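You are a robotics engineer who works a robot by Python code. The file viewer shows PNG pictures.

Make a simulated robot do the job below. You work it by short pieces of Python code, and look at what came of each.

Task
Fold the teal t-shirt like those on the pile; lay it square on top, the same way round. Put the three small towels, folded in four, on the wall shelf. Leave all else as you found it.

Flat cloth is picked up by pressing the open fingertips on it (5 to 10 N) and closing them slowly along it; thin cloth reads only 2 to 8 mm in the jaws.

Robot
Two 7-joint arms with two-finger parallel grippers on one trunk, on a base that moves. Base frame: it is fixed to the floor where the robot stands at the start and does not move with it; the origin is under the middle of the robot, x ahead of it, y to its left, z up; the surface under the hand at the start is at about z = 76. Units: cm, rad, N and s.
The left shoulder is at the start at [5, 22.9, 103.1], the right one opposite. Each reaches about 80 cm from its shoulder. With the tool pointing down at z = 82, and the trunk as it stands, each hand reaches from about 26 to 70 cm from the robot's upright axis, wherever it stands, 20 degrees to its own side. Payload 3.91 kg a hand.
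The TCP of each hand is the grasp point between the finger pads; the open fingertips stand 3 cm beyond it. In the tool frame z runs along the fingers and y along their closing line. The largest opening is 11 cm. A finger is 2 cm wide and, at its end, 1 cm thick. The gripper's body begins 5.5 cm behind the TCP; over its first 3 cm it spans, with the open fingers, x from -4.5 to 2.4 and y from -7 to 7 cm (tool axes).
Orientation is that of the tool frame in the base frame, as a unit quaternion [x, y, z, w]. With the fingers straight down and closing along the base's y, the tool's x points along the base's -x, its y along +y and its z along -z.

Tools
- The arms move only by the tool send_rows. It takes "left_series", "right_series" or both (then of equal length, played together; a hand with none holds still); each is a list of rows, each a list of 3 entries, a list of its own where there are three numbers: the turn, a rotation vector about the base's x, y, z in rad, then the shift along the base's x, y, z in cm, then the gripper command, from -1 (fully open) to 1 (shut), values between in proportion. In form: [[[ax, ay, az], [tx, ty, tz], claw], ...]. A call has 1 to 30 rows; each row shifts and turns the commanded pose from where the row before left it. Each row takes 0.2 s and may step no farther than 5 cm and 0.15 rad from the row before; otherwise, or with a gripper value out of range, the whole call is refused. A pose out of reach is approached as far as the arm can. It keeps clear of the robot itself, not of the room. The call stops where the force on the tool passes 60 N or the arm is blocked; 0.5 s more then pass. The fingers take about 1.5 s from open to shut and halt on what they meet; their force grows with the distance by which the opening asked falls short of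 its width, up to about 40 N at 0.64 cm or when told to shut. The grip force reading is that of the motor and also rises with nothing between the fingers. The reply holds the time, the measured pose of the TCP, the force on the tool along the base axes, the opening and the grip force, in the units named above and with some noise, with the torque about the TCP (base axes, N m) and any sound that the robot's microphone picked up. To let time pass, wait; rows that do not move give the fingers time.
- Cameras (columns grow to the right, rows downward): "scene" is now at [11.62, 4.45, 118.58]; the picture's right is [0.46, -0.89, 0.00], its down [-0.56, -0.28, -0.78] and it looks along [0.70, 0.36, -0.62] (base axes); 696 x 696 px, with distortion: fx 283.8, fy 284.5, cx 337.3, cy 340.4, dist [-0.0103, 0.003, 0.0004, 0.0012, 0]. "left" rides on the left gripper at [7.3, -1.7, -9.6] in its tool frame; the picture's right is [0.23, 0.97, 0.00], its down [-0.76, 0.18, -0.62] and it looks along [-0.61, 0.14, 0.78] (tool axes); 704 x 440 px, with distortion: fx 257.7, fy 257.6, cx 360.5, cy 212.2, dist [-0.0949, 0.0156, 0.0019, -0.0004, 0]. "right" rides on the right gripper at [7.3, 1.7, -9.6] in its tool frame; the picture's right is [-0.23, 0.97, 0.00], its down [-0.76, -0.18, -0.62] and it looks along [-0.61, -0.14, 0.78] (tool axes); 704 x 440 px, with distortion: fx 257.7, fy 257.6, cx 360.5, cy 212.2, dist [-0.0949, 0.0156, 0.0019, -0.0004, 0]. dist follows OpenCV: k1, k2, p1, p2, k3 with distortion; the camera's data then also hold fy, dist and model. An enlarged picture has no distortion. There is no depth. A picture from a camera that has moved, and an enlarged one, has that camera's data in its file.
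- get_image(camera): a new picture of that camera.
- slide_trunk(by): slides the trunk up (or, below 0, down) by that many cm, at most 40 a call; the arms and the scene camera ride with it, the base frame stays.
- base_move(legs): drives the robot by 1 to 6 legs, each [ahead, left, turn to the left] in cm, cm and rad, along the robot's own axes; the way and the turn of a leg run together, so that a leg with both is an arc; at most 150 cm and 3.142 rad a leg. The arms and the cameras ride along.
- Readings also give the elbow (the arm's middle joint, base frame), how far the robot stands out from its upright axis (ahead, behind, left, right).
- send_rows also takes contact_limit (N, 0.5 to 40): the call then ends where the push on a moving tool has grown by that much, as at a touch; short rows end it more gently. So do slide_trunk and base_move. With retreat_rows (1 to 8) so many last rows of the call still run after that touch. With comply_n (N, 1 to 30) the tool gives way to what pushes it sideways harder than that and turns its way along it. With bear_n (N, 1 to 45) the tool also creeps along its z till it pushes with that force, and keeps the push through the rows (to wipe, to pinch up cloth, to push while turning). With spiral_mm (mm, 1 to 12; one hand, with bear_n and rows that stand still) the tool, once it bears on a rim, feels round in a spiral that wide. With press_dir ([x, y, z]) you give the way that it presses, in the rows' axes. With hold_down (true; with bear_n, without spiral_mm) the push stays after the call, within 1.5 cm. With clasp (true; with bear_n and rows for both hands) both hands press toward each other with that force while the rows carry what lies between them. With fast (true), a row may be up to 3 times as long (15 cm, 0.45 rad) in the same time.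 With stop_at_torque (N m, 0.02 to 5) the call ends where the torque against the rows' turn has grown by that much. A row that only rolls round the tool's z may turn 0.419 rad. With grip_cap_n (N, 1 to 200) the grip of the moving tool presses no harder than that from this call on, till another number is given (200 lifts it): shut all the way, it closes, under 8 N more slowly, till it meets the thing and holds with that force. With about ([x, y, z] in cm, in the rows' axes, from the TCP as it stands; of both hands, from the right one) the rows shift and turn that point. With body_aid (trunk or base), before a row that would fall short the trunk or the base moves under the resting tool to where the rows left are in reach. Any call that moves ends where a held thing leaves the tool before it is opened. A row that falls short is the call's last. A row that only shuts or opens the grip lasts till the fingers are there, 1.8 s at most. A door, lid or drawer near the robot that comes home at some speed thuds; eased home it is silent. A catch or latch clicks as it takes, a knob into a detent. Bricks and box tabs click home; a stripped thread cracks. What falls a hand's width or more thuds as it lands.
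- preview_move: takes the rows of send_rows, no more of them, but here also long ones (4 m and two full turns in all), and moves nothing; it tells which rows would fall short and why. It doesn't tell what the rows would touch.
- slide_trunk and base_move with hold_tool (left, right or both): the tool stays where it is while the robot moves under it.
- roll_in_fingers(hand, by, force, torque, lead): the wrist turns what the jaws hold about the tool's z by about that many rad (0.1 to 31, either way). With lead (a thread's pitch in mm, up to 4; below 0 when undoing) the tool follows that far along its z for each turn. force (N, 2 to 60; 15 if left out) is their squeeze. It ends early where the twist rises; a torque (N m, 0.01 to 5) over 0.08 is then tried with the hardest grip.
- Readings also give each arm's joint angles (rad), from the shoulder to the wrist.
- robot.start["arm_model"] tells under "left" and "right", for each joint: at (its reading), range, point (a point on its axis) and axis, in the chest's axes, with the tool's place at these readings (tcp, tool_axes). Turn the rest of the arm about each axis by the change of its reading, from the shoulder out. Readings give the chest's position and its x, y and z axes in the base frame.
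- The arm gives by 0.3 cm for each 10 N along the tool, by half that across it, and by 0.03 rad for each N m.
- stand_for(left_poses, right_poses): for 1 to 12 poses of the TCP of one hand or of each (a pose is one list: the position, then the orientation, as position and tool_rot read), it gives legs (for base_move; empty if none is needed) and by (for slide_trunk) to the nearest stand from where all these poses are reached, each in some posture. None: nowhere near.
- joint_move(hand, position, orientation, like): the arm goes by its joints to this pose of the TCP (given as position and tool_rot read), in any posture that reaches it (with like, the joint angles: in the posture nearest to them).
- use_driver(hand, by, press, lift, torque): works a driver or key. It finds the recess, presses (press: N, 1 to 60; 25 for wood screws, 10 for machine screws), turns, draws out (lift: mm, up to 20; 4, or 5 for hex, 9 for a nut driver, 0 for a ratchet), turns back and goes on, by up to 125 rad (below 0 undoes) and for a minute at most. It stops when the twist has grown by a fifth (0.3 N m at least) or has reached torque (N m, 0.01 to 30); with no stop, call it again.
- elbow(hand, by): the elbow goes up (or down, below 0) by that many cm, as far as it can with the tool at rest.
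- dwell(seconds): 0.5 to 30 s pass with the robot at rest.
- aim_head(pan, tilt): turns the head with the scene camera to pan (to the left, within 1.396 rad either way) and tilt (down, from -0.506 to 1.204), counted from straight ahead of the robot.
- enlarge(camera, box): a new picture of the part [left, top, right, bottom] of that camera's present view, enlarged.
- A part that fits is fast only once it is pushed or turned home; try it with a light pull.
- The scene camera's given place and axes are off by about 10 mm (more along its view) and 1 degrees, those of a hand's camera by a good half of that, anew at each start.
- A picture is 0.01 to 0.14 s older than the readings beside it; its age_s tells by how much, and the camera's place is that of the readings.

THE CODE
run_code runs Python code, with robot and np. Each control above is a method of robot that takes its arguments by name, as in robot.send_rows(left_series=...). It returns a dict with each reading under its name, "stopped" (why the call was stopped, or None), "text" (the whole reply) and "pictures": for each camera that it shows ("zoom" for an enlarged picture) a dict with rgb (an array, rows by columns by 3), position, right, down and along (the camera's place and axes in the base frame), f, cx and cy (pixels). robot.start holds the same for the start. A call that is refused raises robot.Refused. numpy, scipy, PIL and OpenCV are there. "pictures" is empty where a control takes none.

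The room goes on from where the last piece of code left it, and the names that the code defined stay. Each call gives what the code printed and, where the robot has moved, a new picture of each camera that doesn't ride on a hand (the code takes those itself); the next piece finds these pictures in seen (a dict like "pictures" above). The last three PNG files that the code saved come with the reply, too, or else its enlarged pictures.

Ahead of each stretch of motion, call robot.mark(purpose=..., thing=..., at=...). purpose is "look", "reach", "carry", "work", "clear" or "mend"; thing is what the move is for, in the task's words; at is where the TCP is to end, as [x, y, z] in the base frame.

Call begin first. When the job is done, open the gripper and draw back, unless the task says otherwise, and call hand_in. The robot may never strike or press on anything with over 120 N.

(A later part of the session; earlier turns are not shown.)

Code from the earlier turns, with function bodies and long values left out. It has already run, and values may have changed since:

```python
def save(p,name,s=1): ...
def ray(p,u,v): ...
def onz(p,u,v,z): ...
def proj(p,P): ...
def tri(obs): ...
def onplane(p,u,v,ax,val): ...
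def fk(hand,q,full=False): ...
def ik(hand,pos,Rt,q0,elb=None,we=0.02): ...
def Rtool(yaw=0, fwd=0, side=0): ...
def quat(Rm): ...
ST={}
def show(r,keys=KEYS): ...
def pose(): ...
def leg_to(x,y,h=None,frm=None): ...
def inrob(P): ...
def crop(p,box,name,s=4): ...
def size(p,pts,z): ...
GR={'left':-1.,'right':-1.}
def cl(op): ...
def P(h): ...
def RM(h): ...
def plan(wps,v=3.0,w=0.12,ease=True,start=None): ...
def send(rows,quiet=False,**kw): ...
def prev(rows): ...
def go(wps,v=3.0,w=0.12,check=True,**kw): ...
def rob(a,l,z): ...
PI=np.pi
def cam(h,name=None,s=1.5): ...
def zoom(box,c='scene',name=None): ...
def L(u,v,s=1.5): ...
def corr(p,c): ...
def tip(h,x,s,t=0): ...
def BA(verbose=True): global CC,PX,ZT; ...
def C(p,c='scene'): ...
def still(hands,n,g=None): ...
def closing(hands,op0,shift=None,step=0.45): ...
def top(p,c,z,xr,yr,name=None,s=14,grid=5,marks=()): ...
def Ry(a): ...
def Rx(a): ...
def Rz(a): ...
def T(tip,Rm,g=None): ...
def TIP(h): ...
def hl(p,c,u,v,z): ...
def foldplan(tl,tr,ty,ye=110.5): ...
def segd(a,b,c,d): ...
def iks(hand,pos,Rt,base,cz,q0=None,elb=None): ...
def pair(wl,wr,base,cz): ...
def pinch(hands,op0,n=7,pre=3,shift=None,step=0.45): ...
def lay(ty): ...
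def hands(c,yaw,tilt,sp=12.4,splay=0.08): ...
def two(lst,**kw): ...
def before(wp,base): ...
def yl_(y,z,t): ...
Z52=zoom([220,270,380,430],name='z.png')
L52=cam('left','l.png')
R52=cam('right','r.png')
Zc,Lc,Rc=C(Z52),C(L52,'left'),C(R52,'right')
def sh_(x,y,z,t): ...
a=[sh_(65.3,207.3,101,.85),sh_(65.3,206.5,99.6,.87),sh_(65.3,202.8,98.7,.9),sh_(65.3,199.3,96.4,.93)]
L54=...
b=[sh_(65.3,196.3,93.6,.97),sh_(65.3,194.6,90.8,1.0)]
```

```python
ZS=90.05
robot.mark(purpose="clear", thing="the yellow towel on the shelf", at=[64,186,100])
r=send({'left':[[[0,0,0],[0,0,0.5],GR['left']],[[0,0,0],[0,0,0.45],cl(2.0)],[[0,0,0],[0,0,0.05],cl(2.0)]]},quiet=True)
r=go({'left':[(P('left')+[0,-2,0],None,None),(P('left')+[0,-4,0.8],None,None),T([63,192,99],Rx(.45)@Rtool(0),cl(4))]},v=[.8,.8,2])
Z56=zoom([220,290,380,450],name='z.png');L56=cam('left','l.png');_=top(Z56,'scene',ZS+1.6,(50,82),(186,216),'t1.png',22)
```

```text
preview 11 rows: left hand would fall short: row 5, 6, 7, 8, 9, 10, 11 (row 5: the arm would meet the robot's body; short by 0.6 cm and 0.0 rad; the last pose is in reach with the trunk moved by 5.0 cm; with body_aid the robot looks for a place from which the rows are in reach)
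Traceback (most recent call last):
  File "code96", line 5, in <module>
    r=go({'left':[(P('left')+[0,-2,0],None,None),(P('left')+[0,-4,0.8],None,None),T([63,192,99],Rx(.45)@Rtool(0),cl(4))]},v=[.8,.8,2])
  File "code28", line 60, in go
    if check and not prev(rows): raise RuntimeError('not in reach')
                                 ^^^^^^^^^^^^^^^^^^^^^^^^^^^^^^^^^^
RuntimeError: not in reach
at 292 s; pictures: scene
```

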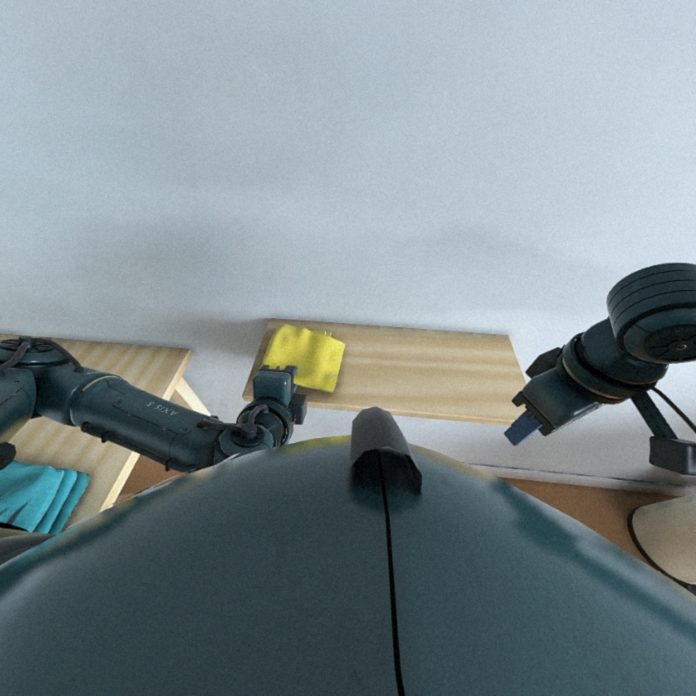

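```python
r=go({'left':[sh_(65.3,192.8,92.0,.84),sh_(65.3,190.8,92.3,.66),T([63,190,99],Rx(.35)@Rtool(0),cl(4))]},v=[.8,.8,2],w=.07)
Z56=zoom([220,290,380,450],name='z.png');L56=cam('left','l.png');_=top(Z56,'scene',ZS+1.6,(50,82),(186,216),'t1.png',22)
```

```text
preview 11 rows: left hand would fall short: row 5, 7, 8, 9, 10, 11 (row 5: joint 4 at its end (1 is at the shoulder); short by 0.8 cm and 0.07 rad; the last pose is in reach with the trunk moved by 5.0 cm; with body_aid the robot looks for a place from which the rows are in reach)
Traceback (most recent call last):
  File "code97", line 2, in <module>
    r=go({'left':[sh_(65.3,192.8,92.0,.84),sh_(65.3,190.8,92.3,.66),T([63,190,99],Rx(.35)@Rtool(0),cl(4))]},v=[.8,.8,2],w=.07)
  File "code28", line 60, in go
    if check and not prev(rows): raise RuntimeError('not in reach')
                                 ^^^^^^^^^^^^^^^^^^^^^^^^^^^^^^^^^^
RuntimeError: not in reach
at 292 s; pictures: scene
```

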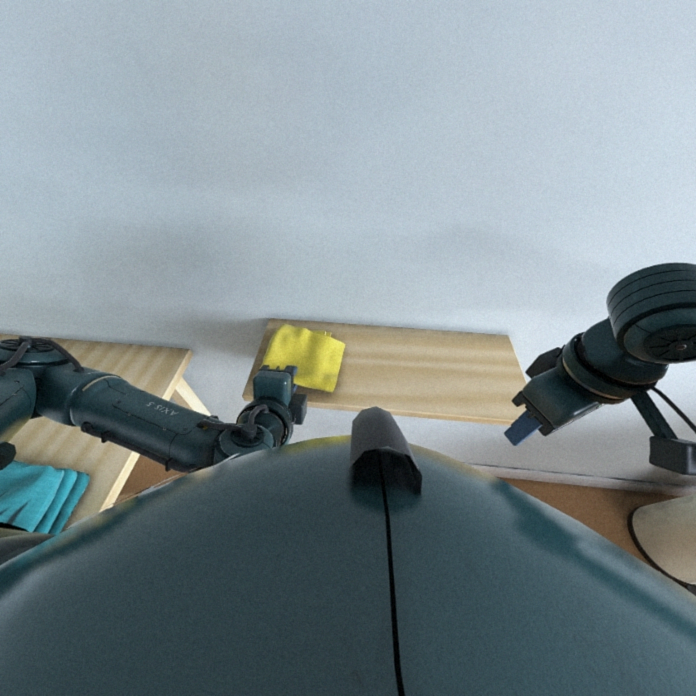

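```python
r=robot.base_move(legs=[[-8,0,0]]);show(r,['stopped','left_position','left_force','robot x, y, heading'])
r=go({'left':[T([63,190,100],Rx(.4)@Rtool(0),cl(4))]},v=2.5)
Z56=zoom([230,260,390,420],name='z.png');L56=cam('left','l.png');_=top(Z56,'scene',ZS+1.6,(50,82),(186,216),'t1.png',22)
```

```text
stopped None | left_position [65.16, 184.19, 93.46] | left_force [-0.3, 0.3, 0.5] | robot x, y, heading [76.97, 148.82, 1.562] | {'stops so far': 2}
preview 6 rows: every row is in reach
time_s 295.2 | stopped None | left_position [63.02, 188.87, 102.78] | left_force [-0.3, 0.5, 0.0] | left_opening 4.05 | left_elbow [33.92, 176.69, 114.41] | right_position [99.99, 178.09, 100.99] | right_force [0.3, 0.2, 0.0] | right_opening 4.27 | right_elbow [127.81, 167.0, 116.79] | {"left joints allow a turn about the tool's z of": [2.967, -3.316], 'stops so far': 2}
at 295 s; pictures: scene, z.png, l.png, t1.png
```

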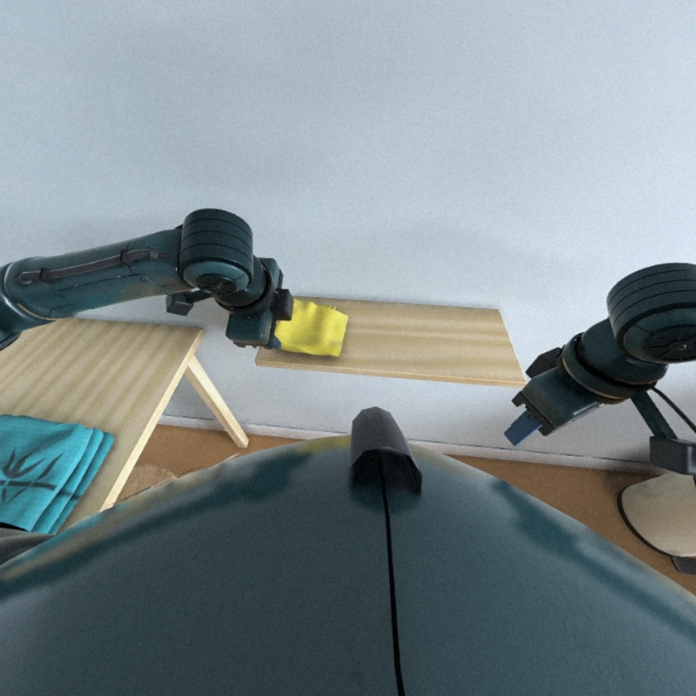

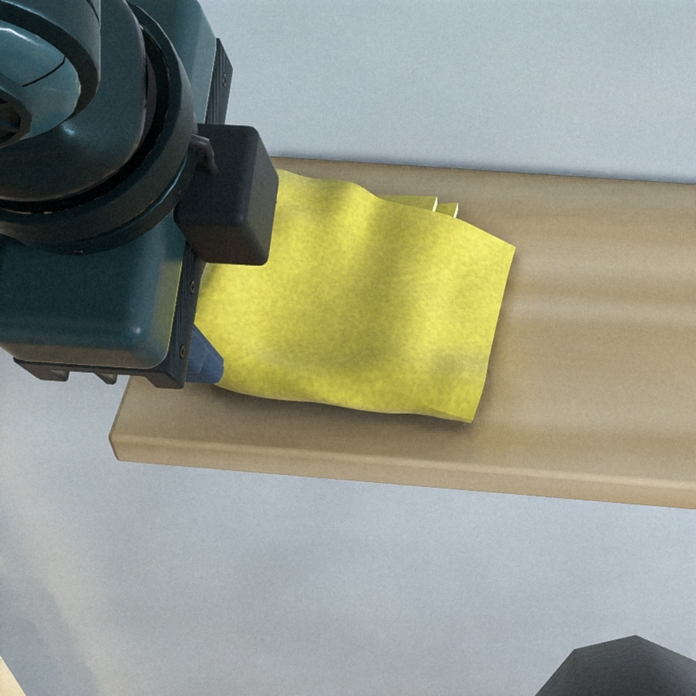

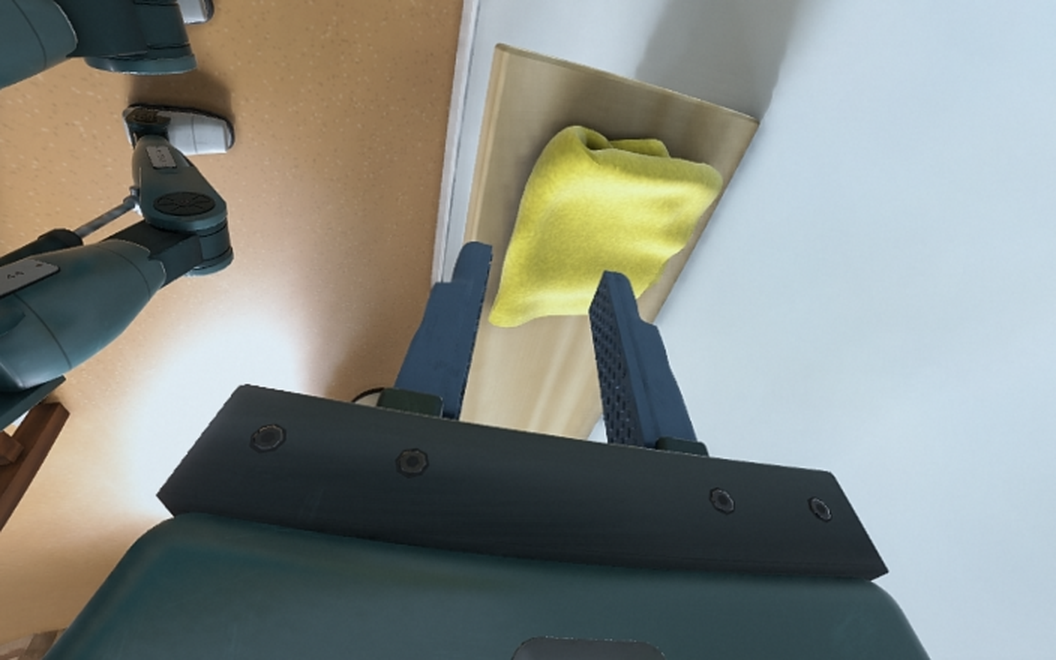

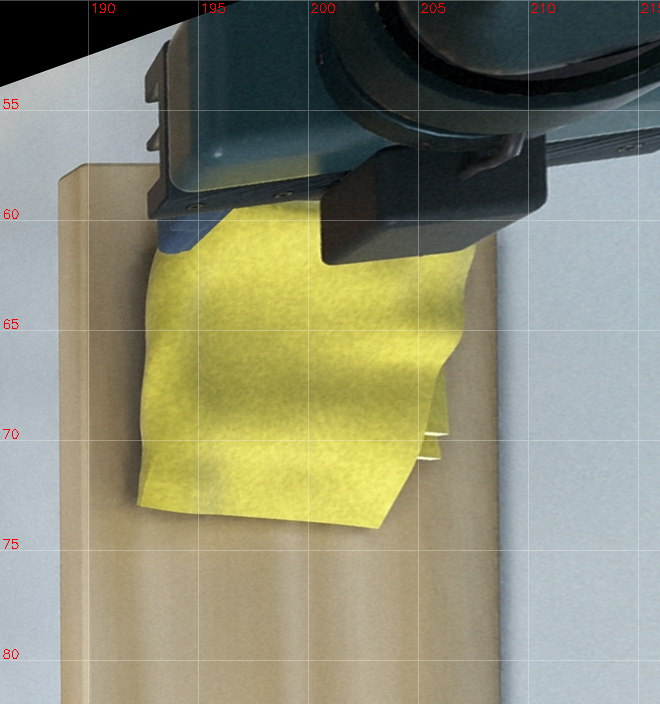

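```python
QTR={'left':[-0.211,0.038,-0.126,2.145,0.002,-1.88,0.127],'right':[-0.211,0.037,-0.122,2.143,0.007,-1.876,0.126]}
def tuck(h):
    s=1 if h=='left' else -1;cz=ST['chest position'][2]
    r=robot.joint_move(hand=h,position=list(map(float,rob(30,20*s,cz-41))),orientation=quat(Rtool(pose()[2],0.05)),like=QTR[h]);show(r,['time_s','stopped',h+'_position',h+'_elbow','stands out']);return r
for h in('left','right'):
    q0=np.array(ST[h+'_joint angles']);print(h)
    for a in np.linspace(0,1,6):
        t,Rm,pts=fk(h,q0+(np.array(QTR[h])-q0)*a,True);print('  ',rob(t[0],t[1],t[2]+127),rob(pts[3][0],pts[3][1],pts[3][2]+127))
robot.mark(purpose="reach", thing="the orange and the white towel (arms tucked for the drive)", at=[57,179,86])
r=robot.slide_trunk(by=6);show(r,['stopped','chest position'])
tuck('left');tuck('right')
```

```text
left
   [ 63.08 188.65 108.57] [ 33.88 176.54 120.21]
   [ 67.36 189.43 107.07] [ 37.41 176.   112.85]
   [ 69.07 190.02 104.93] [ 41.17 172.53 105.73]
   [ 67.58 189.85 100.82] [ 45.08 166.41 100.01]
   [ 63.23 186.96  94.07] [ 49.09 158.35  96.66]
   [ 57.19 178.89  86.01] [ 53.15 149.41  96.28]
right
   [100.04 177.65 106.75] [127.79 166.55 122.53]
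   [ 95.08 182.12 104.87] [124.11 169.59 115.87]
   [ 90.98 185.35 103.13] [119.3  168.97 108.22]
   [ 89.99 187.19 100.09] [113.63 164.67 101.42]
   [ 92.57 185.94  94.15] [107.36 157.53  97.1 ]
   [ 97.2  178.63  85.96] [100.78 149.05  96.28]
stopped None | chest position [77.04, 149.07, 127.19] | {'stops so far': 2}
time_s 300.5 | stopped None | left_position [57.2, 178.95, 86.17] | left_elbow [53.09, 149.5, 96.52] | stands out [34.0, 30.0, 30.0, 57.0] | {'stops so far': 2}
time_s 303.9 | stopped None | right_position [97.23, 178.57, 86.17] | right_elbow [100.89, 149.1, 96.61] | stands out [34.0, 30.0, 30.0, 30.0] | {'stops so far': 2}
at 304 s; pictures: scene
```

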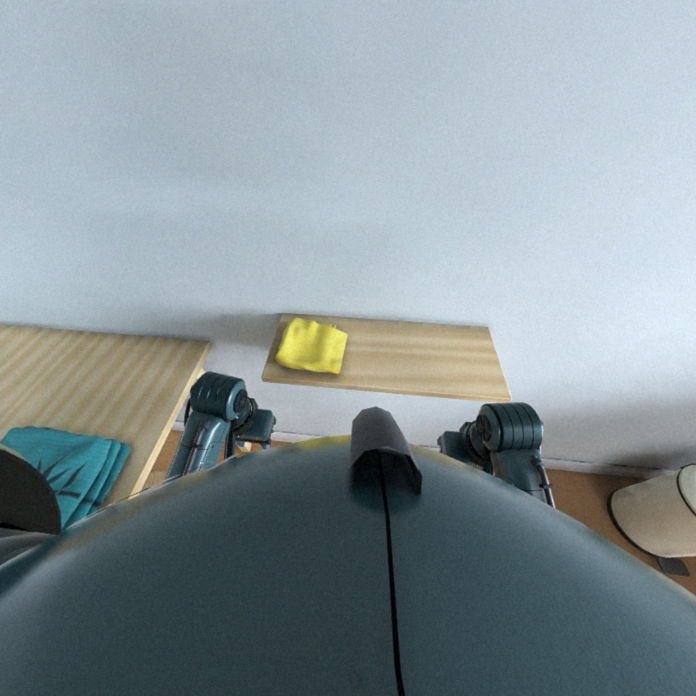

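```python
robot.mark(purpose="reach", thing="the orange and the white towel (drive back round the grey table)", at=[250,65,86])
hg=np.arctan2(98.88-144.75,238.63-178.46);print(np.degrees(hg))
a=[91,139,0.15];b=[150,149,0.05];c=[178.46,144.75,hg]
legs=[leg_to(*a),leg_to(*b,frm=a),leg_to(*c,frm=b)];print(np.round(legs,2))
robot.aim_head(pan=0,tilt=0.7)
r=robot.base_move(legs=legs);show(r,['time_s','stopped','robot x, y, heading'])
S57=None
```

```text
-37.31972441600456
[[  1.96 -18.51  -1.41]
 [ 59.73   4.06  -0.1 ]
 [ 29.03   4.46  -0.7 ]]
time_s 313.9 | stopped None | robot x, y, heading [178.52, 148.7, -0.614] | {'stops so far': 2}
at 314 s; pictures: scene
```

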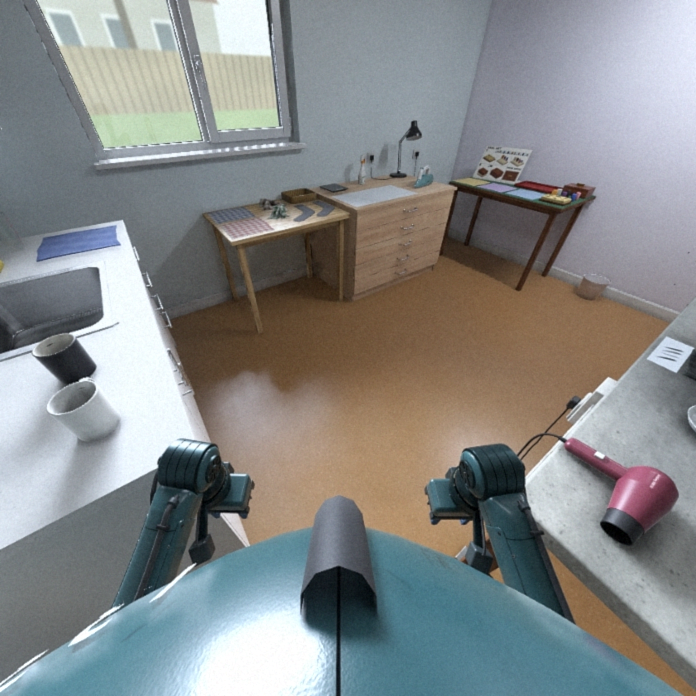

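```python
S57=seen['scene']
zoom([195,165,365,265],name='a.png');zoom([455,150,575,225],name='b.png');zoom([20,195,140,285],name='c.png')
```

```text
at 314 s; pictures: a.png, b.png, c.png
```

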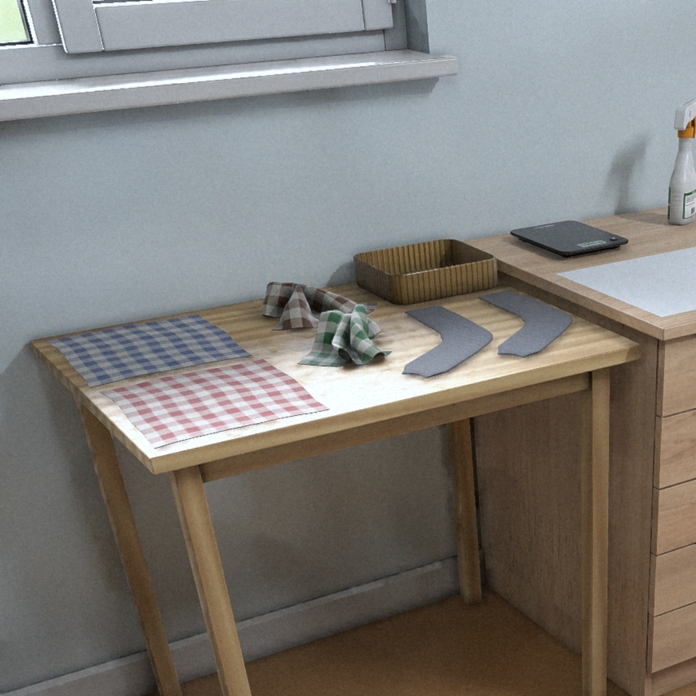

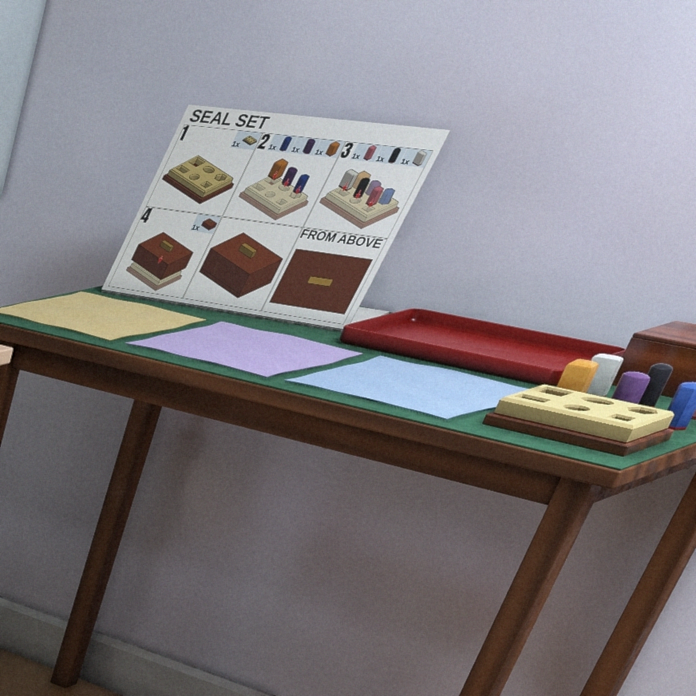

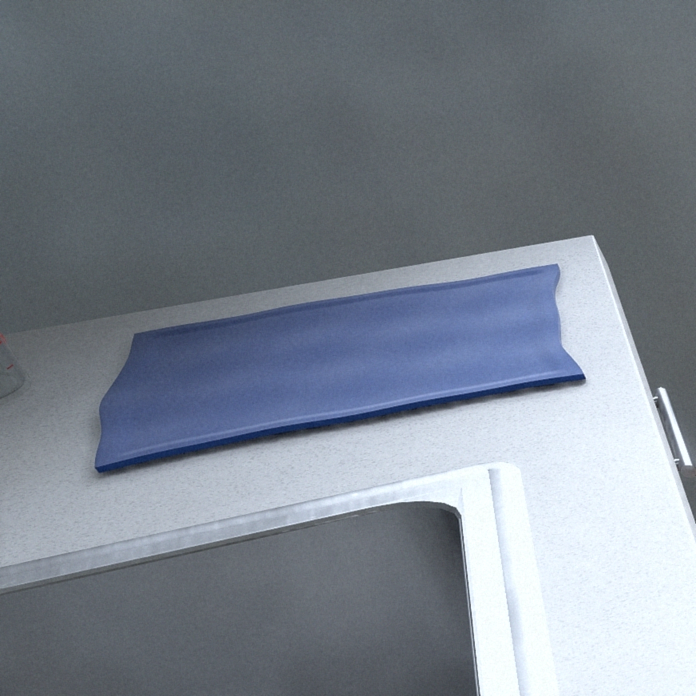

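```python
r=robot.base_move(legs=[leg_to(184.0,140.3,hg)]);show(r,['time_s','stopped','robot x, y, heading'])
p=pose();d=np.array([np.cos(hg),np.sin(hg)]);off=(p[:2]-[178.46,144.75])@[-d[1],d[0]];print('off line',off,np.degrees(p[2]-hg))
if abs(off)<1.3 and r['stopped'] is None:
    r=robot.base_move(legs=[leg_to(238.3,98.9,hg)]);show(r,['time_s','stopped','robot x, y, heading'])
    if r['stopped'] is None:
        a=[243,70,-PI/2];b=[239,-75,-PI/2]
        r=robot.base_move(legs=[leg_to(*a),leg_to(*b,frm=a)]);show(r,['time_s','stopped','robot x, y, heading'])
```

```text
time_s 314.9 | stopped None | robot x, y, heading [184.2, 140.65, -0.649] | {'stops so far': 2}
off line 0.21935933423598097 0.1347635120141361
time_s 318.9 | stopped None | robot x, y, heading [238.2, 98.25, -0.656] | {'stops so far': 2}
time_s 328.4 | stopped None | robot x, y, heading [239.48, -73.08, -1.571] | {'stops so far': 2}
at 328 s; pictures: scene
```

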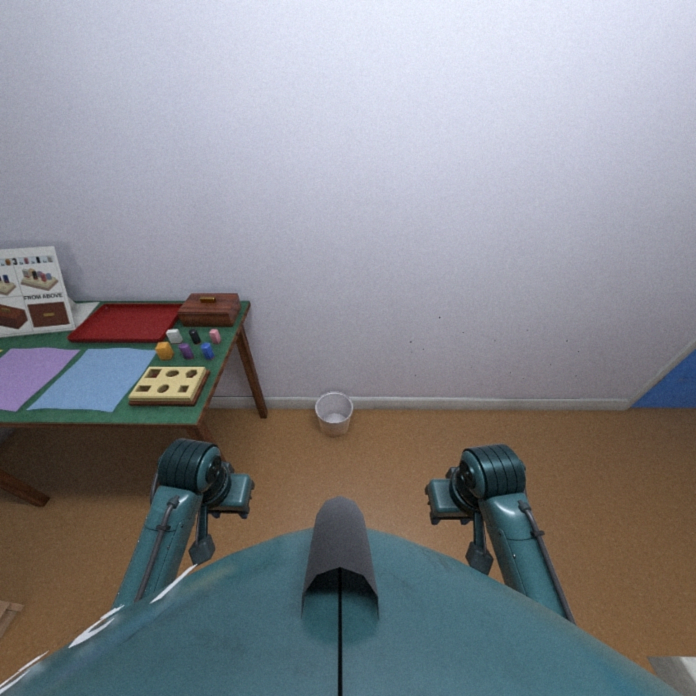

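```python
import inspect
print(pose())
r=robot.get_image(camera='scene')
save(r['pictures']['scene'],'s.png') if False else None
print(r['text'][:1500])
```

```text
[239.48 -73.08  -1.57]
taken
at 328 s; pictures: none, as the robot has not moved
```

```python
p=cam('scene','s.png',1.3)
z_=zoom([0,320,160,440],'scene','z.png')
print({k:ST[k] for k in ST if k not in('text',)})
```

```text
{'stopped': None, 'time_s': 328.4, 'left_position': [259.64, -102.78, 86.23], 'left_tool_rot': [0.708, 0.706, -0.017, 0.018], 'left_force': [0.0, -0.4, 0.6], 'left_wrist_torque': [0.05, 0.02, 0.0], 'left_opening': 4.05, 'left_gripper_force': 0.0, 'left_joint angles': [-0.215, 0.042, -0.131, 2.147, 0.005, -1.88, 0.138], 'left_elbow': [263.7, -73.38, 96.51], 'right_position': [219.63, -102.61, 86.22], 'right_tool_rot': [0.707, 0.706, -0.019, 0.017], 'right_force': [-0.4, -0.3, 0.1], 'right_wrist_torque': [0.03, -0.04, 0.0], 'right_opening': 4.27, 'right_gripper_force': 0.1, 'right_joint angles': [-0.222, 0.042, -0.126, 2.152, 0.005, -1.88, 0.136], 'right_elbow': [215.8, -73.21, 96.59], 'trunk travel left (down, up)': [-49.2, 1.1], 'robot x, y, heading': [239.48, -73.08, -1.571], 'stands out': [34.0, 30.0, 30.0, 30.0], 'chest position': [239.7, -72.98, 127.23], 'chest axes': [[0.0001, -1.0, 0.0006], [1.0, 0.0001, -0.0001], [0.0001, 0.0006, 1.0]], 'head pan, tilt': [0.002, 0.702], "left joints allow a turn about the tool's z of": [2.967, -3.316], "right joints allow a turn about the tool's z of": [2.269, -3.665], 'cut short': 'leg 2', 'left_mean force': [-0.35, -0.11, 7.96], 'right_mean force': [0.07, 0.52, -0.02], 'stopped in row 4 (left hand)': "the force on the tool changed by as much as was asked; the commanded pose now lies on the row's line, as far along as the tool got", 'stops so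 far': 2, 'stopped in leg 1': 'the robot was blocked (base on something outside, left, 0.04 m up); the commanded pose is now the measured one', 'the right forearm leant on something, up to 28 N': '', 'stopped in row 11 (right hand)': 'the arm was blocked; the commanded pose is now the measured one', 'the right forearm leant on something, up to 12 N': ''}
at 328 s; pictures: s.png, z.png
```

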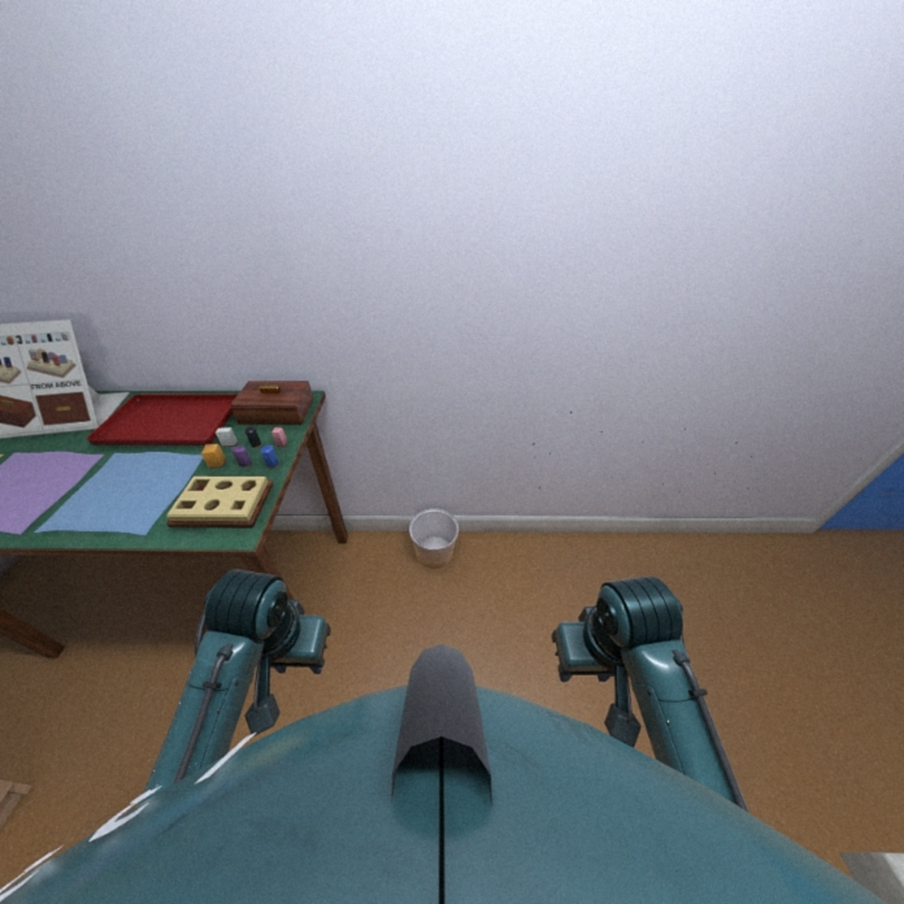

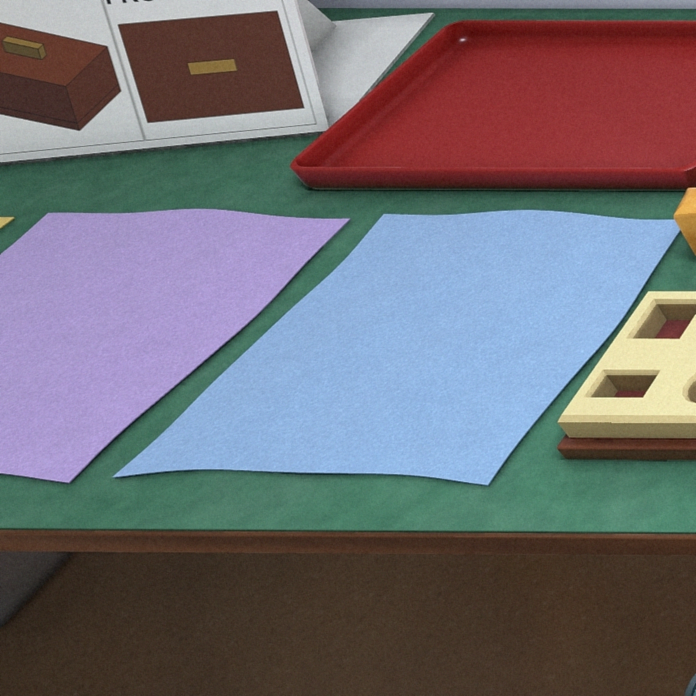

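```python
def path_of(legs,p0):
    out=[np.array(p0,float)]
    for a,l,dh in legs:
        p=out[-1].copy()
        for t in np.linspace(0,1,41)[1:]:
            th=dh*t
            V=np.eye(2) if abs(th)<1e-9 else np.array([[np.sin(th),-(1-np.cos(th))],[1-np.cos(th),np.sin(th)]])/th
            d=V@np.array([a,l])*t;c,s=np.cos(p[2]),np.sin(p[2])
            out.append(np.array([p[0]+c*d[0]-s*d[1],p[1]+s*d[0]+c*d[1],p[2]+th]))
    return np.array(out)
def legs_via(pts,p0=None):
    p=pose() if p0 is None else np.array(p0,float);out=[]
    for q in pts:
        out.append(leg_to(q[0],q[1],q[2],frm=p));p=np.array(q,float)
    return out
def boxd(q,b): return np.hypot(max(b[0]-q[0],0,q[0]-b[1]),max(b[2]-q[1],0,q[1]-b[3]))
def clear(legs,p0=None,hand=(30,20)):
    pa=path_of(legs,pose() if p0 is None else p0);res={}
    for p in pa:
        c,s=np.cos(p[2]),np.sin(p[2])
        hs=[p[:2]+[c*hand[0]-s*l,s*hand[0]+c*l] for l in(hand[1],-hand[1])]
        v={'base-table':boxd(p,(33.5,188,-90,99))-30,'base-wall':min(p[0]+41,p[1]+188,211-p[1])-30,
           'hand-wall':min(min(q[0]+41,q[1]+188,211-q[1]) for q in hs)-8,'hand-screen':min(boxd(q,(36,110,-80,-72)) for q in hs)-8,
           'hand-table':min(boxd(q,(33.5,188,-90,99)) for q in hs)-8}
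        for k in v:
            if k not in res or v[k]<res[k][0]: res[k]=(round(float(v[k]),1),np.round(p,1).tolist())
    return res
pts=[(239,-91,-PI/2),(200,-131,PI),(55,-133,PI)]
print(legs_via(pts),clear(legs_via(pts)))
for mid in [(10,-122,2.2),(8,-125,2.0),(5,-120,1.9)]:
    pts2=[mid,(-3,-85,PI/2),(-3,-5,PI/2),(-2,18,0)]
    print(mid,clear(legs_via(pts2,(55,-133,PI)),(55,-133,PI)))
```

```text
[[17.920048819621623, -0.47817508642264783, 0.000203673205103172], [62.04645490839841, 0.785398163397445, -1.5707963267948966], [145.0, 2.0000000000000178, 0.0]] {'base-table': (11.2, [185.5, -131.2, -3.1]), 'base-wall': (25.0, [55.0, -133.0, -3.1]), 'hand-wall': (22.1, [217.9, -126.5, -2.7]), 'hand-screen': (23.8, [138.4, -131.8, -3.1]), 'hand-table': (13.0, [200.0, -131.0, -3.1])}
(10, -122, 2.2) {'base-table': (5.5, [-2.0, 18.0, 0.0]), 'base-wall': (3.7, [-7.3, 5.4, 0.9]), 'hand-wall': (5.3, [0.2, -103.6, 1.9]), 'hand-screen': (17.0, [-2.5, -92.0, 1.7]), 'hand-table': (-4.1, [-5.8, 12.9, 0.4])}
(8, -125, 2.0) {'base-table': (5.5, [-2.0, 18.0, 0.0]), 'base-wall': (3.7, [-7.3, 5.4, 0.9]), 'hand-wall': (7.4, [0.6, -106.6, 1.8]), 'hand-screen': (14.4, [-0.9, -100.5, 1.7]), 'hand-table': (-4.1, [-5.8, 12.9, 0.4])}
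(5, -120, 1.9) {'base-table': (5.5, [-2.0, 18.0, 0.0]), 'base-wall': (3.7, [-7.3, 5.4, 0.9]), 'hand-wall': (7.9, [-0.2, -103.7, 1.7]), 'hand-screen': (13.7, [-0.2, -103.7, 1.7]), 'hand-table': (-4.1, [-5.8, 12.9, 0.4])}
at 328 s; pictures: none, as the robot has not moved
```

```python
robot.mark(purpose='reach',thing='the two small towels on the grey table',at=[50,12,86])
r=robot.base_move(legs=legs_via([(239,-91,-PI/2),(200,-131,PI),(60,-133,PI)]))
show(r,['time_s','stopped','robot x, y, heading','stands out','chest position'])
```

```text
time_s 340.4 | stopped None | robot x, y, heading [58.47, -133.59, -3.137] | stands out [34.0, 30.0, 30.0, 30.0] | chest position [58.44, -133.71, 127.24] | {'stops so far': 2, 'cut short': 'leg 2'}
at 340 s; pictures: scene
```

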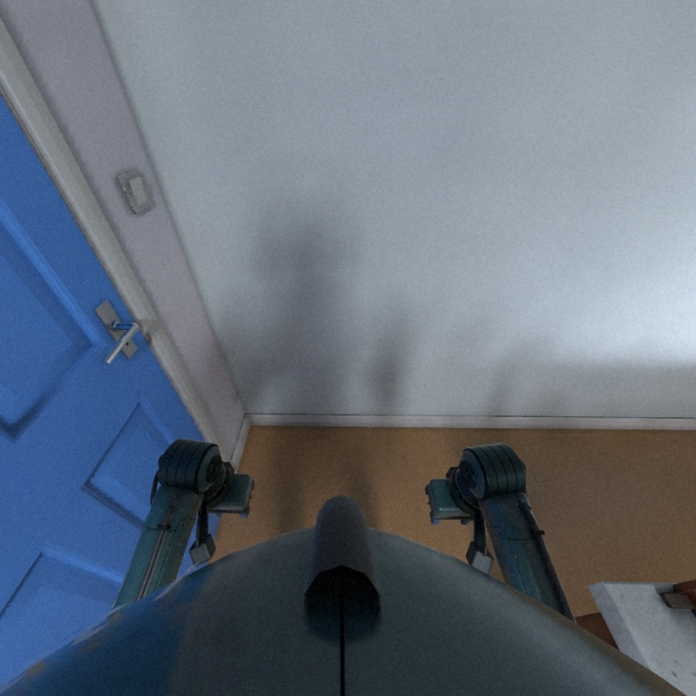

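```python
lg=legs_via([(6,-122,1.95),(-3,-85,PI/2)]);print(clear(lg))
r=robot.base_move(legs=lg)
for k in['stops so far','cut short']: ST.pop(k,None)
show(r,['time_s','stopped','robot x, y, heading','stands out','chest position'])
```

```text
{'base-table': (5.9, [-2.2, -93.6, -4.6]), 'base-wall': (8.0, [-3.0, -85.0, -4.7]), 'hand-wall': (7.4, [0.5, -106.7, -4.5]), 'hand-screen': (14.3, [-0.9, -101.1, -4.6]), 'hand-table': (8.5, [-3.0, -85.0, -4.7])}
time_s 346.1 | stopped None | robot x, y, heading [-2.8, -84.57, 1.555] | stands out [34.0, 30.0, 30.0, 30.0] | chest position [-2.75, -84.61, 127.22] | {'stops so far': 2, 'cut short': 'leg 1'}
at 346 s; pictures: scene
```

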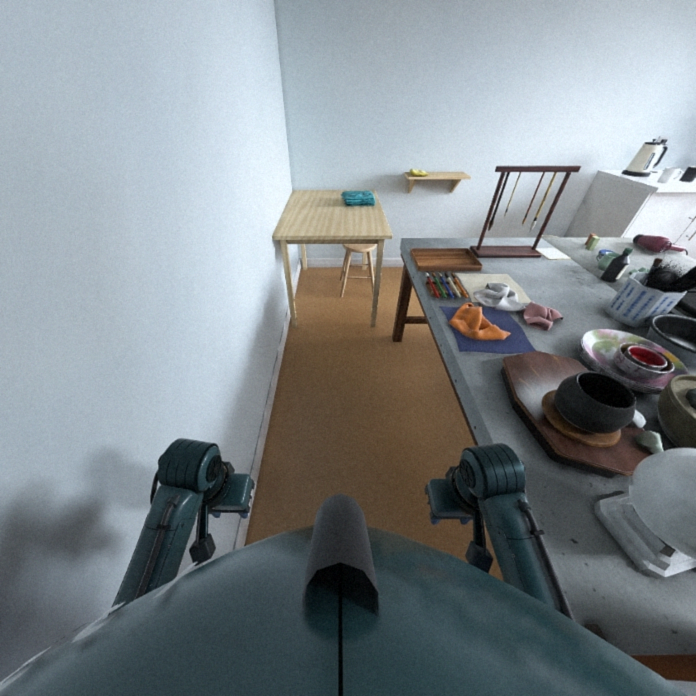

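```python
zA=zoom([435,262,575,372],'scene','zA.png')
zA1=zoom([440,295,520,350],'scene','zA1.png')
zA2=zoom([462,268,542,323],'scene','zA2.png')
```

```text
at 346 s; pictures: zA.png, zA1.png, zA2.png
```

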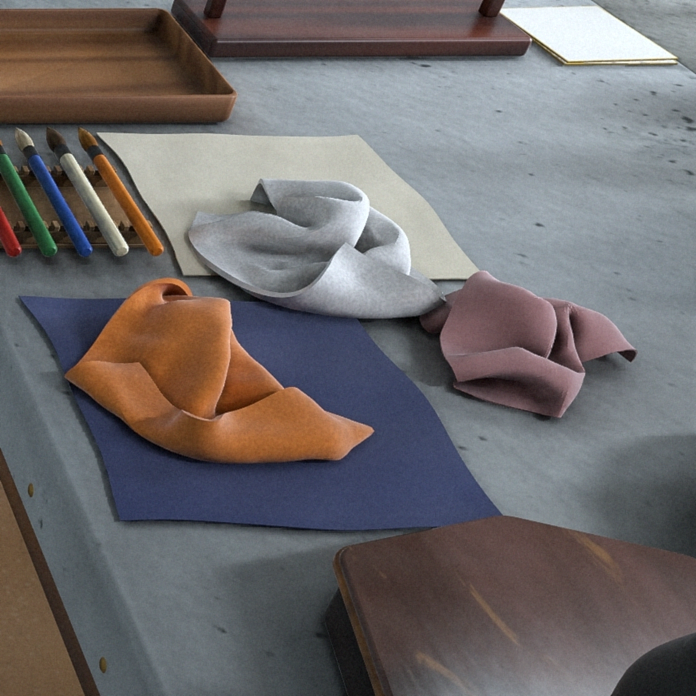

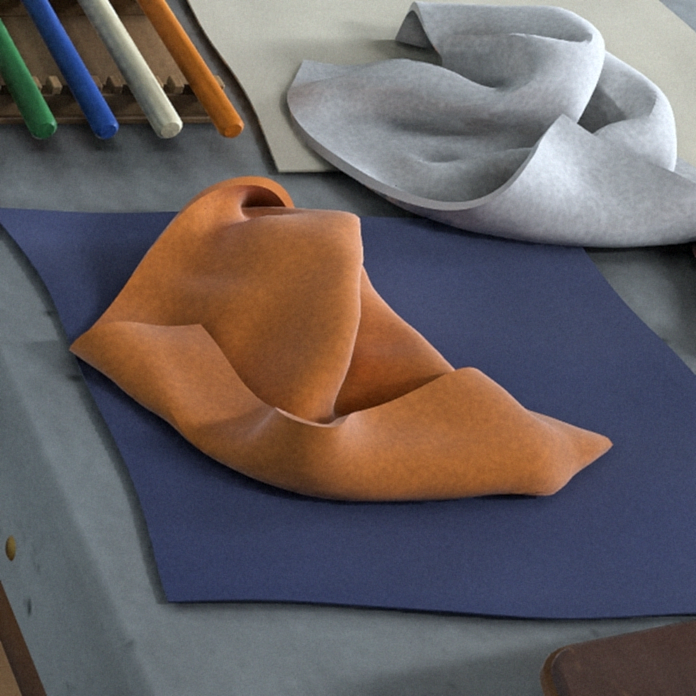

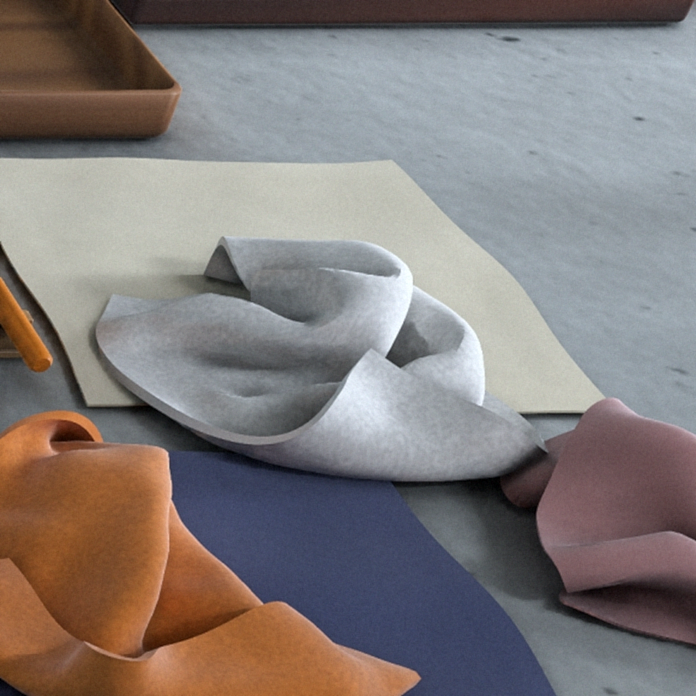

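```python
q=C(zA)
for n,(u,v,zz) in dict(o_c1=(66,376,77.5),o_c2=(374,431,77.5),o_top=(228,300,81),o_hem=(165,282,80),w_c1=(195,213,78),w_c2=(444,298,78),w_pk=(345,245,81),w_b=(260,180,80),navy1=(20,297,76.2),navy2=(116,520,76.2),navy3=(500,515,76.2),cream1=(97,133,76.2),cream2=(358,136,76.2),cream3=(182,276,76.2),cream4=(478,276,76.2),pink1=(636,352,76.5),pink2=(420,322,76.5),pink3=(560,417,76.5),edge=(0,450,76)).items():
    print(n,np.round(onz(q,u,v,zz),1))
print(CC)
for b in [(-1,18,0),(0,20,0.1),(1,14,0.2),(1,22,0)]:
  for cz in (112,118):
    print(b,cz,pair(T([62,30,79],Rtool(0,0.2)),T([50,10,79],Rtool(0,0.0)),b,cz))
```

```text
o_c1 [38.9 11.1 77.5]
o_c2 [59.1  4.6 77.5]
o_top [51.8 16.  81. ]
o_hem [48.7 19.9 80. ]
w_c1 [56.7 33.6 78. ]
w_c2 [72.  20.7 78. ]
w_pk [64.2 23.8 81. ]
w_b [62.5 35.8 80. ]
navy1 [39.1 23.4 76.2]
navy2 [38.4 -3.3 76.2]
navy3 [64.9 -2.8 76.2]
cream1 [54.2 51.4 76.2]
cream2 [79.5 50.9 76.2]
cream3 [53.6 26.5 76.2]
cream4 [78.6 26.6 76.2]
pink1 [85.1 15.5 76.5]
pink2 [70.1 19.5 76.5]
pink3 [74.6  7.5 76.5]
edge [32.5  4.3 76. ]
{'scene': array([-0.15,  0.62, -0.21, -0.02, -0.  , -0.01]), 'left': array([-0.1 , -0.44,  0.27,  0.  ,  0.01, -0.01]), 'right': array([ 0.72,  0.14, -0.32,  0.  , -0.  , -0.  ])}
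(-1, 18, 0) 112 L err 0.0 m 0.25 j2 el [28.9  36.07 94.06] | R err 0.0 m 0.02 j6 el [26.42 -5.43 90.5 ] wr_r [ 51.01  -8.01 -11.  ]| d 21.2
(-1, 18, 0) 118 L err 0.0 m 0.26 j2 el [28.22 36.14 99.14] | R err 0.0 m 0.12 j6 el [21.9   2.26 93.64] wr_r [ 51.    -8.01 -17.  ]| d 21.2
(0, 20, 0.1) 112 L err 0.0 m 0.12 j2 el [28.69 36.95 96.23] | R err 0.0 m 0.02 j6 el [28.67 -8.3  90.31] wr_r [ 48.76 -14.95 -11.  ]| d 21.3
(0, 20, 0.1) 118 L err 0.0 m 0.13 j2 el [ 28.41  36.99 101.75] | R err 0.0 m 0.04 j6 el [22.41  2.9  91.38] wr_r [ 48.75 -14.95 -17.  ]| d 21.2
(1, 14, 0.2) 112 L err 0.0 m 0.13 j2 el [28.09 33.96 96.57] | R err 0.0 m 0.02 j6 el [ 32.22 -11.75  90.26] wr_r [ 47.24 -13.67 -11.  ]| d 20.9
(1, 14, 0.2) 118 L err 0.0 m 0.13 j2 el [ 27.86  33.93 102.18] | R err 0.0 m 0.03 j6 el [23.44  0.23 90.85] wr_r [ 47.23 -13.67 -17.  ]| d 20.8
(1, 22, 0) 112 L err 0.0 m 0.19 j2 el [29.61 37.92 93.05] | R err 0.0 m 0.02 j6 el [27.47 -6.82 90.34] wr_r [ 49.01 -12.01 -11.  ]| d 21.3
(1, 22, 0) 118 L err 0.0 m 0.19 j2 el [28.78 38.11 98.  ] | R err 0.0 m 0.06 j6 el [22.01  3.99 91.83] wr_r [ 49.   -12.01 -17.  ]| d 21.3
at 346 s; pictures: none, as the robot has not moved
```

```python
lg=legs_via([(-4,11,PI/2),(-1.5,16,0)]);print(lg,clear(lg))
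r=robot.base_move(legs=lg)
ST.pop('stops so far',None);ST.pop('cut short',None)
show(r,['time_s','stopped','robot x, y, heading','stands out','chest position'])
print({k:r[k] for k in r if k in('cut short','stops so far')})
pB=cam('scene')
uv=proj(C(pB),np.array([[50,12,79],[64,29,79],[78,14,78]]));print(uv)
zB1=zoom([uv[0,0]-55,uv[0,1]-55,uv[0,0]+55,uv[0,1]+55],'scene','zB1.png')
zB2=zoom([uv[1,0]-50,uv[1,1]-50,uv[1,0]+50,uv[1,1]+50],'scene','zB2.png')
zB3=zoom([uv[2,0]-40,uv[2,1]-40,uv[2,0]+40,uv[2,1]+40],'scene','zB3.png')
```

```text
[[95.5585349454114, 1.954802523396285, 0.015796326794896842], [5.890486225480862, 1.963495408493621, -1.5707963267948966]] {'base-table': (5.0, [-1.5, 16.0, 0.0]), 'base-wall': (6.8, [-4.2, 12.4, 1.2]), 'hand-wall': (9.0, [-4.0, 11.0, 1.6]), 'hand-screen': (17.1, [-2.8, -84.6, 1.6]), 'hand-table': (-7.3, [-3.3, 14.8, 0.5])}
time_s 354.9 | stopped None | robot x, y, heading [-2.19, 16.2, 0.028] | stands out [34.0, 30.0, 30.0, 30.0] | chest position [-2.08, 16.17, 127.21] | {'stops so far': 2}
{'stops so far': 2}
[[362.27 424.55]
 [302.66 379.82]
 [353.97 350.84]]
at 355 s; pictures: scene, zB1.png, zB2.png, zB3.png
```

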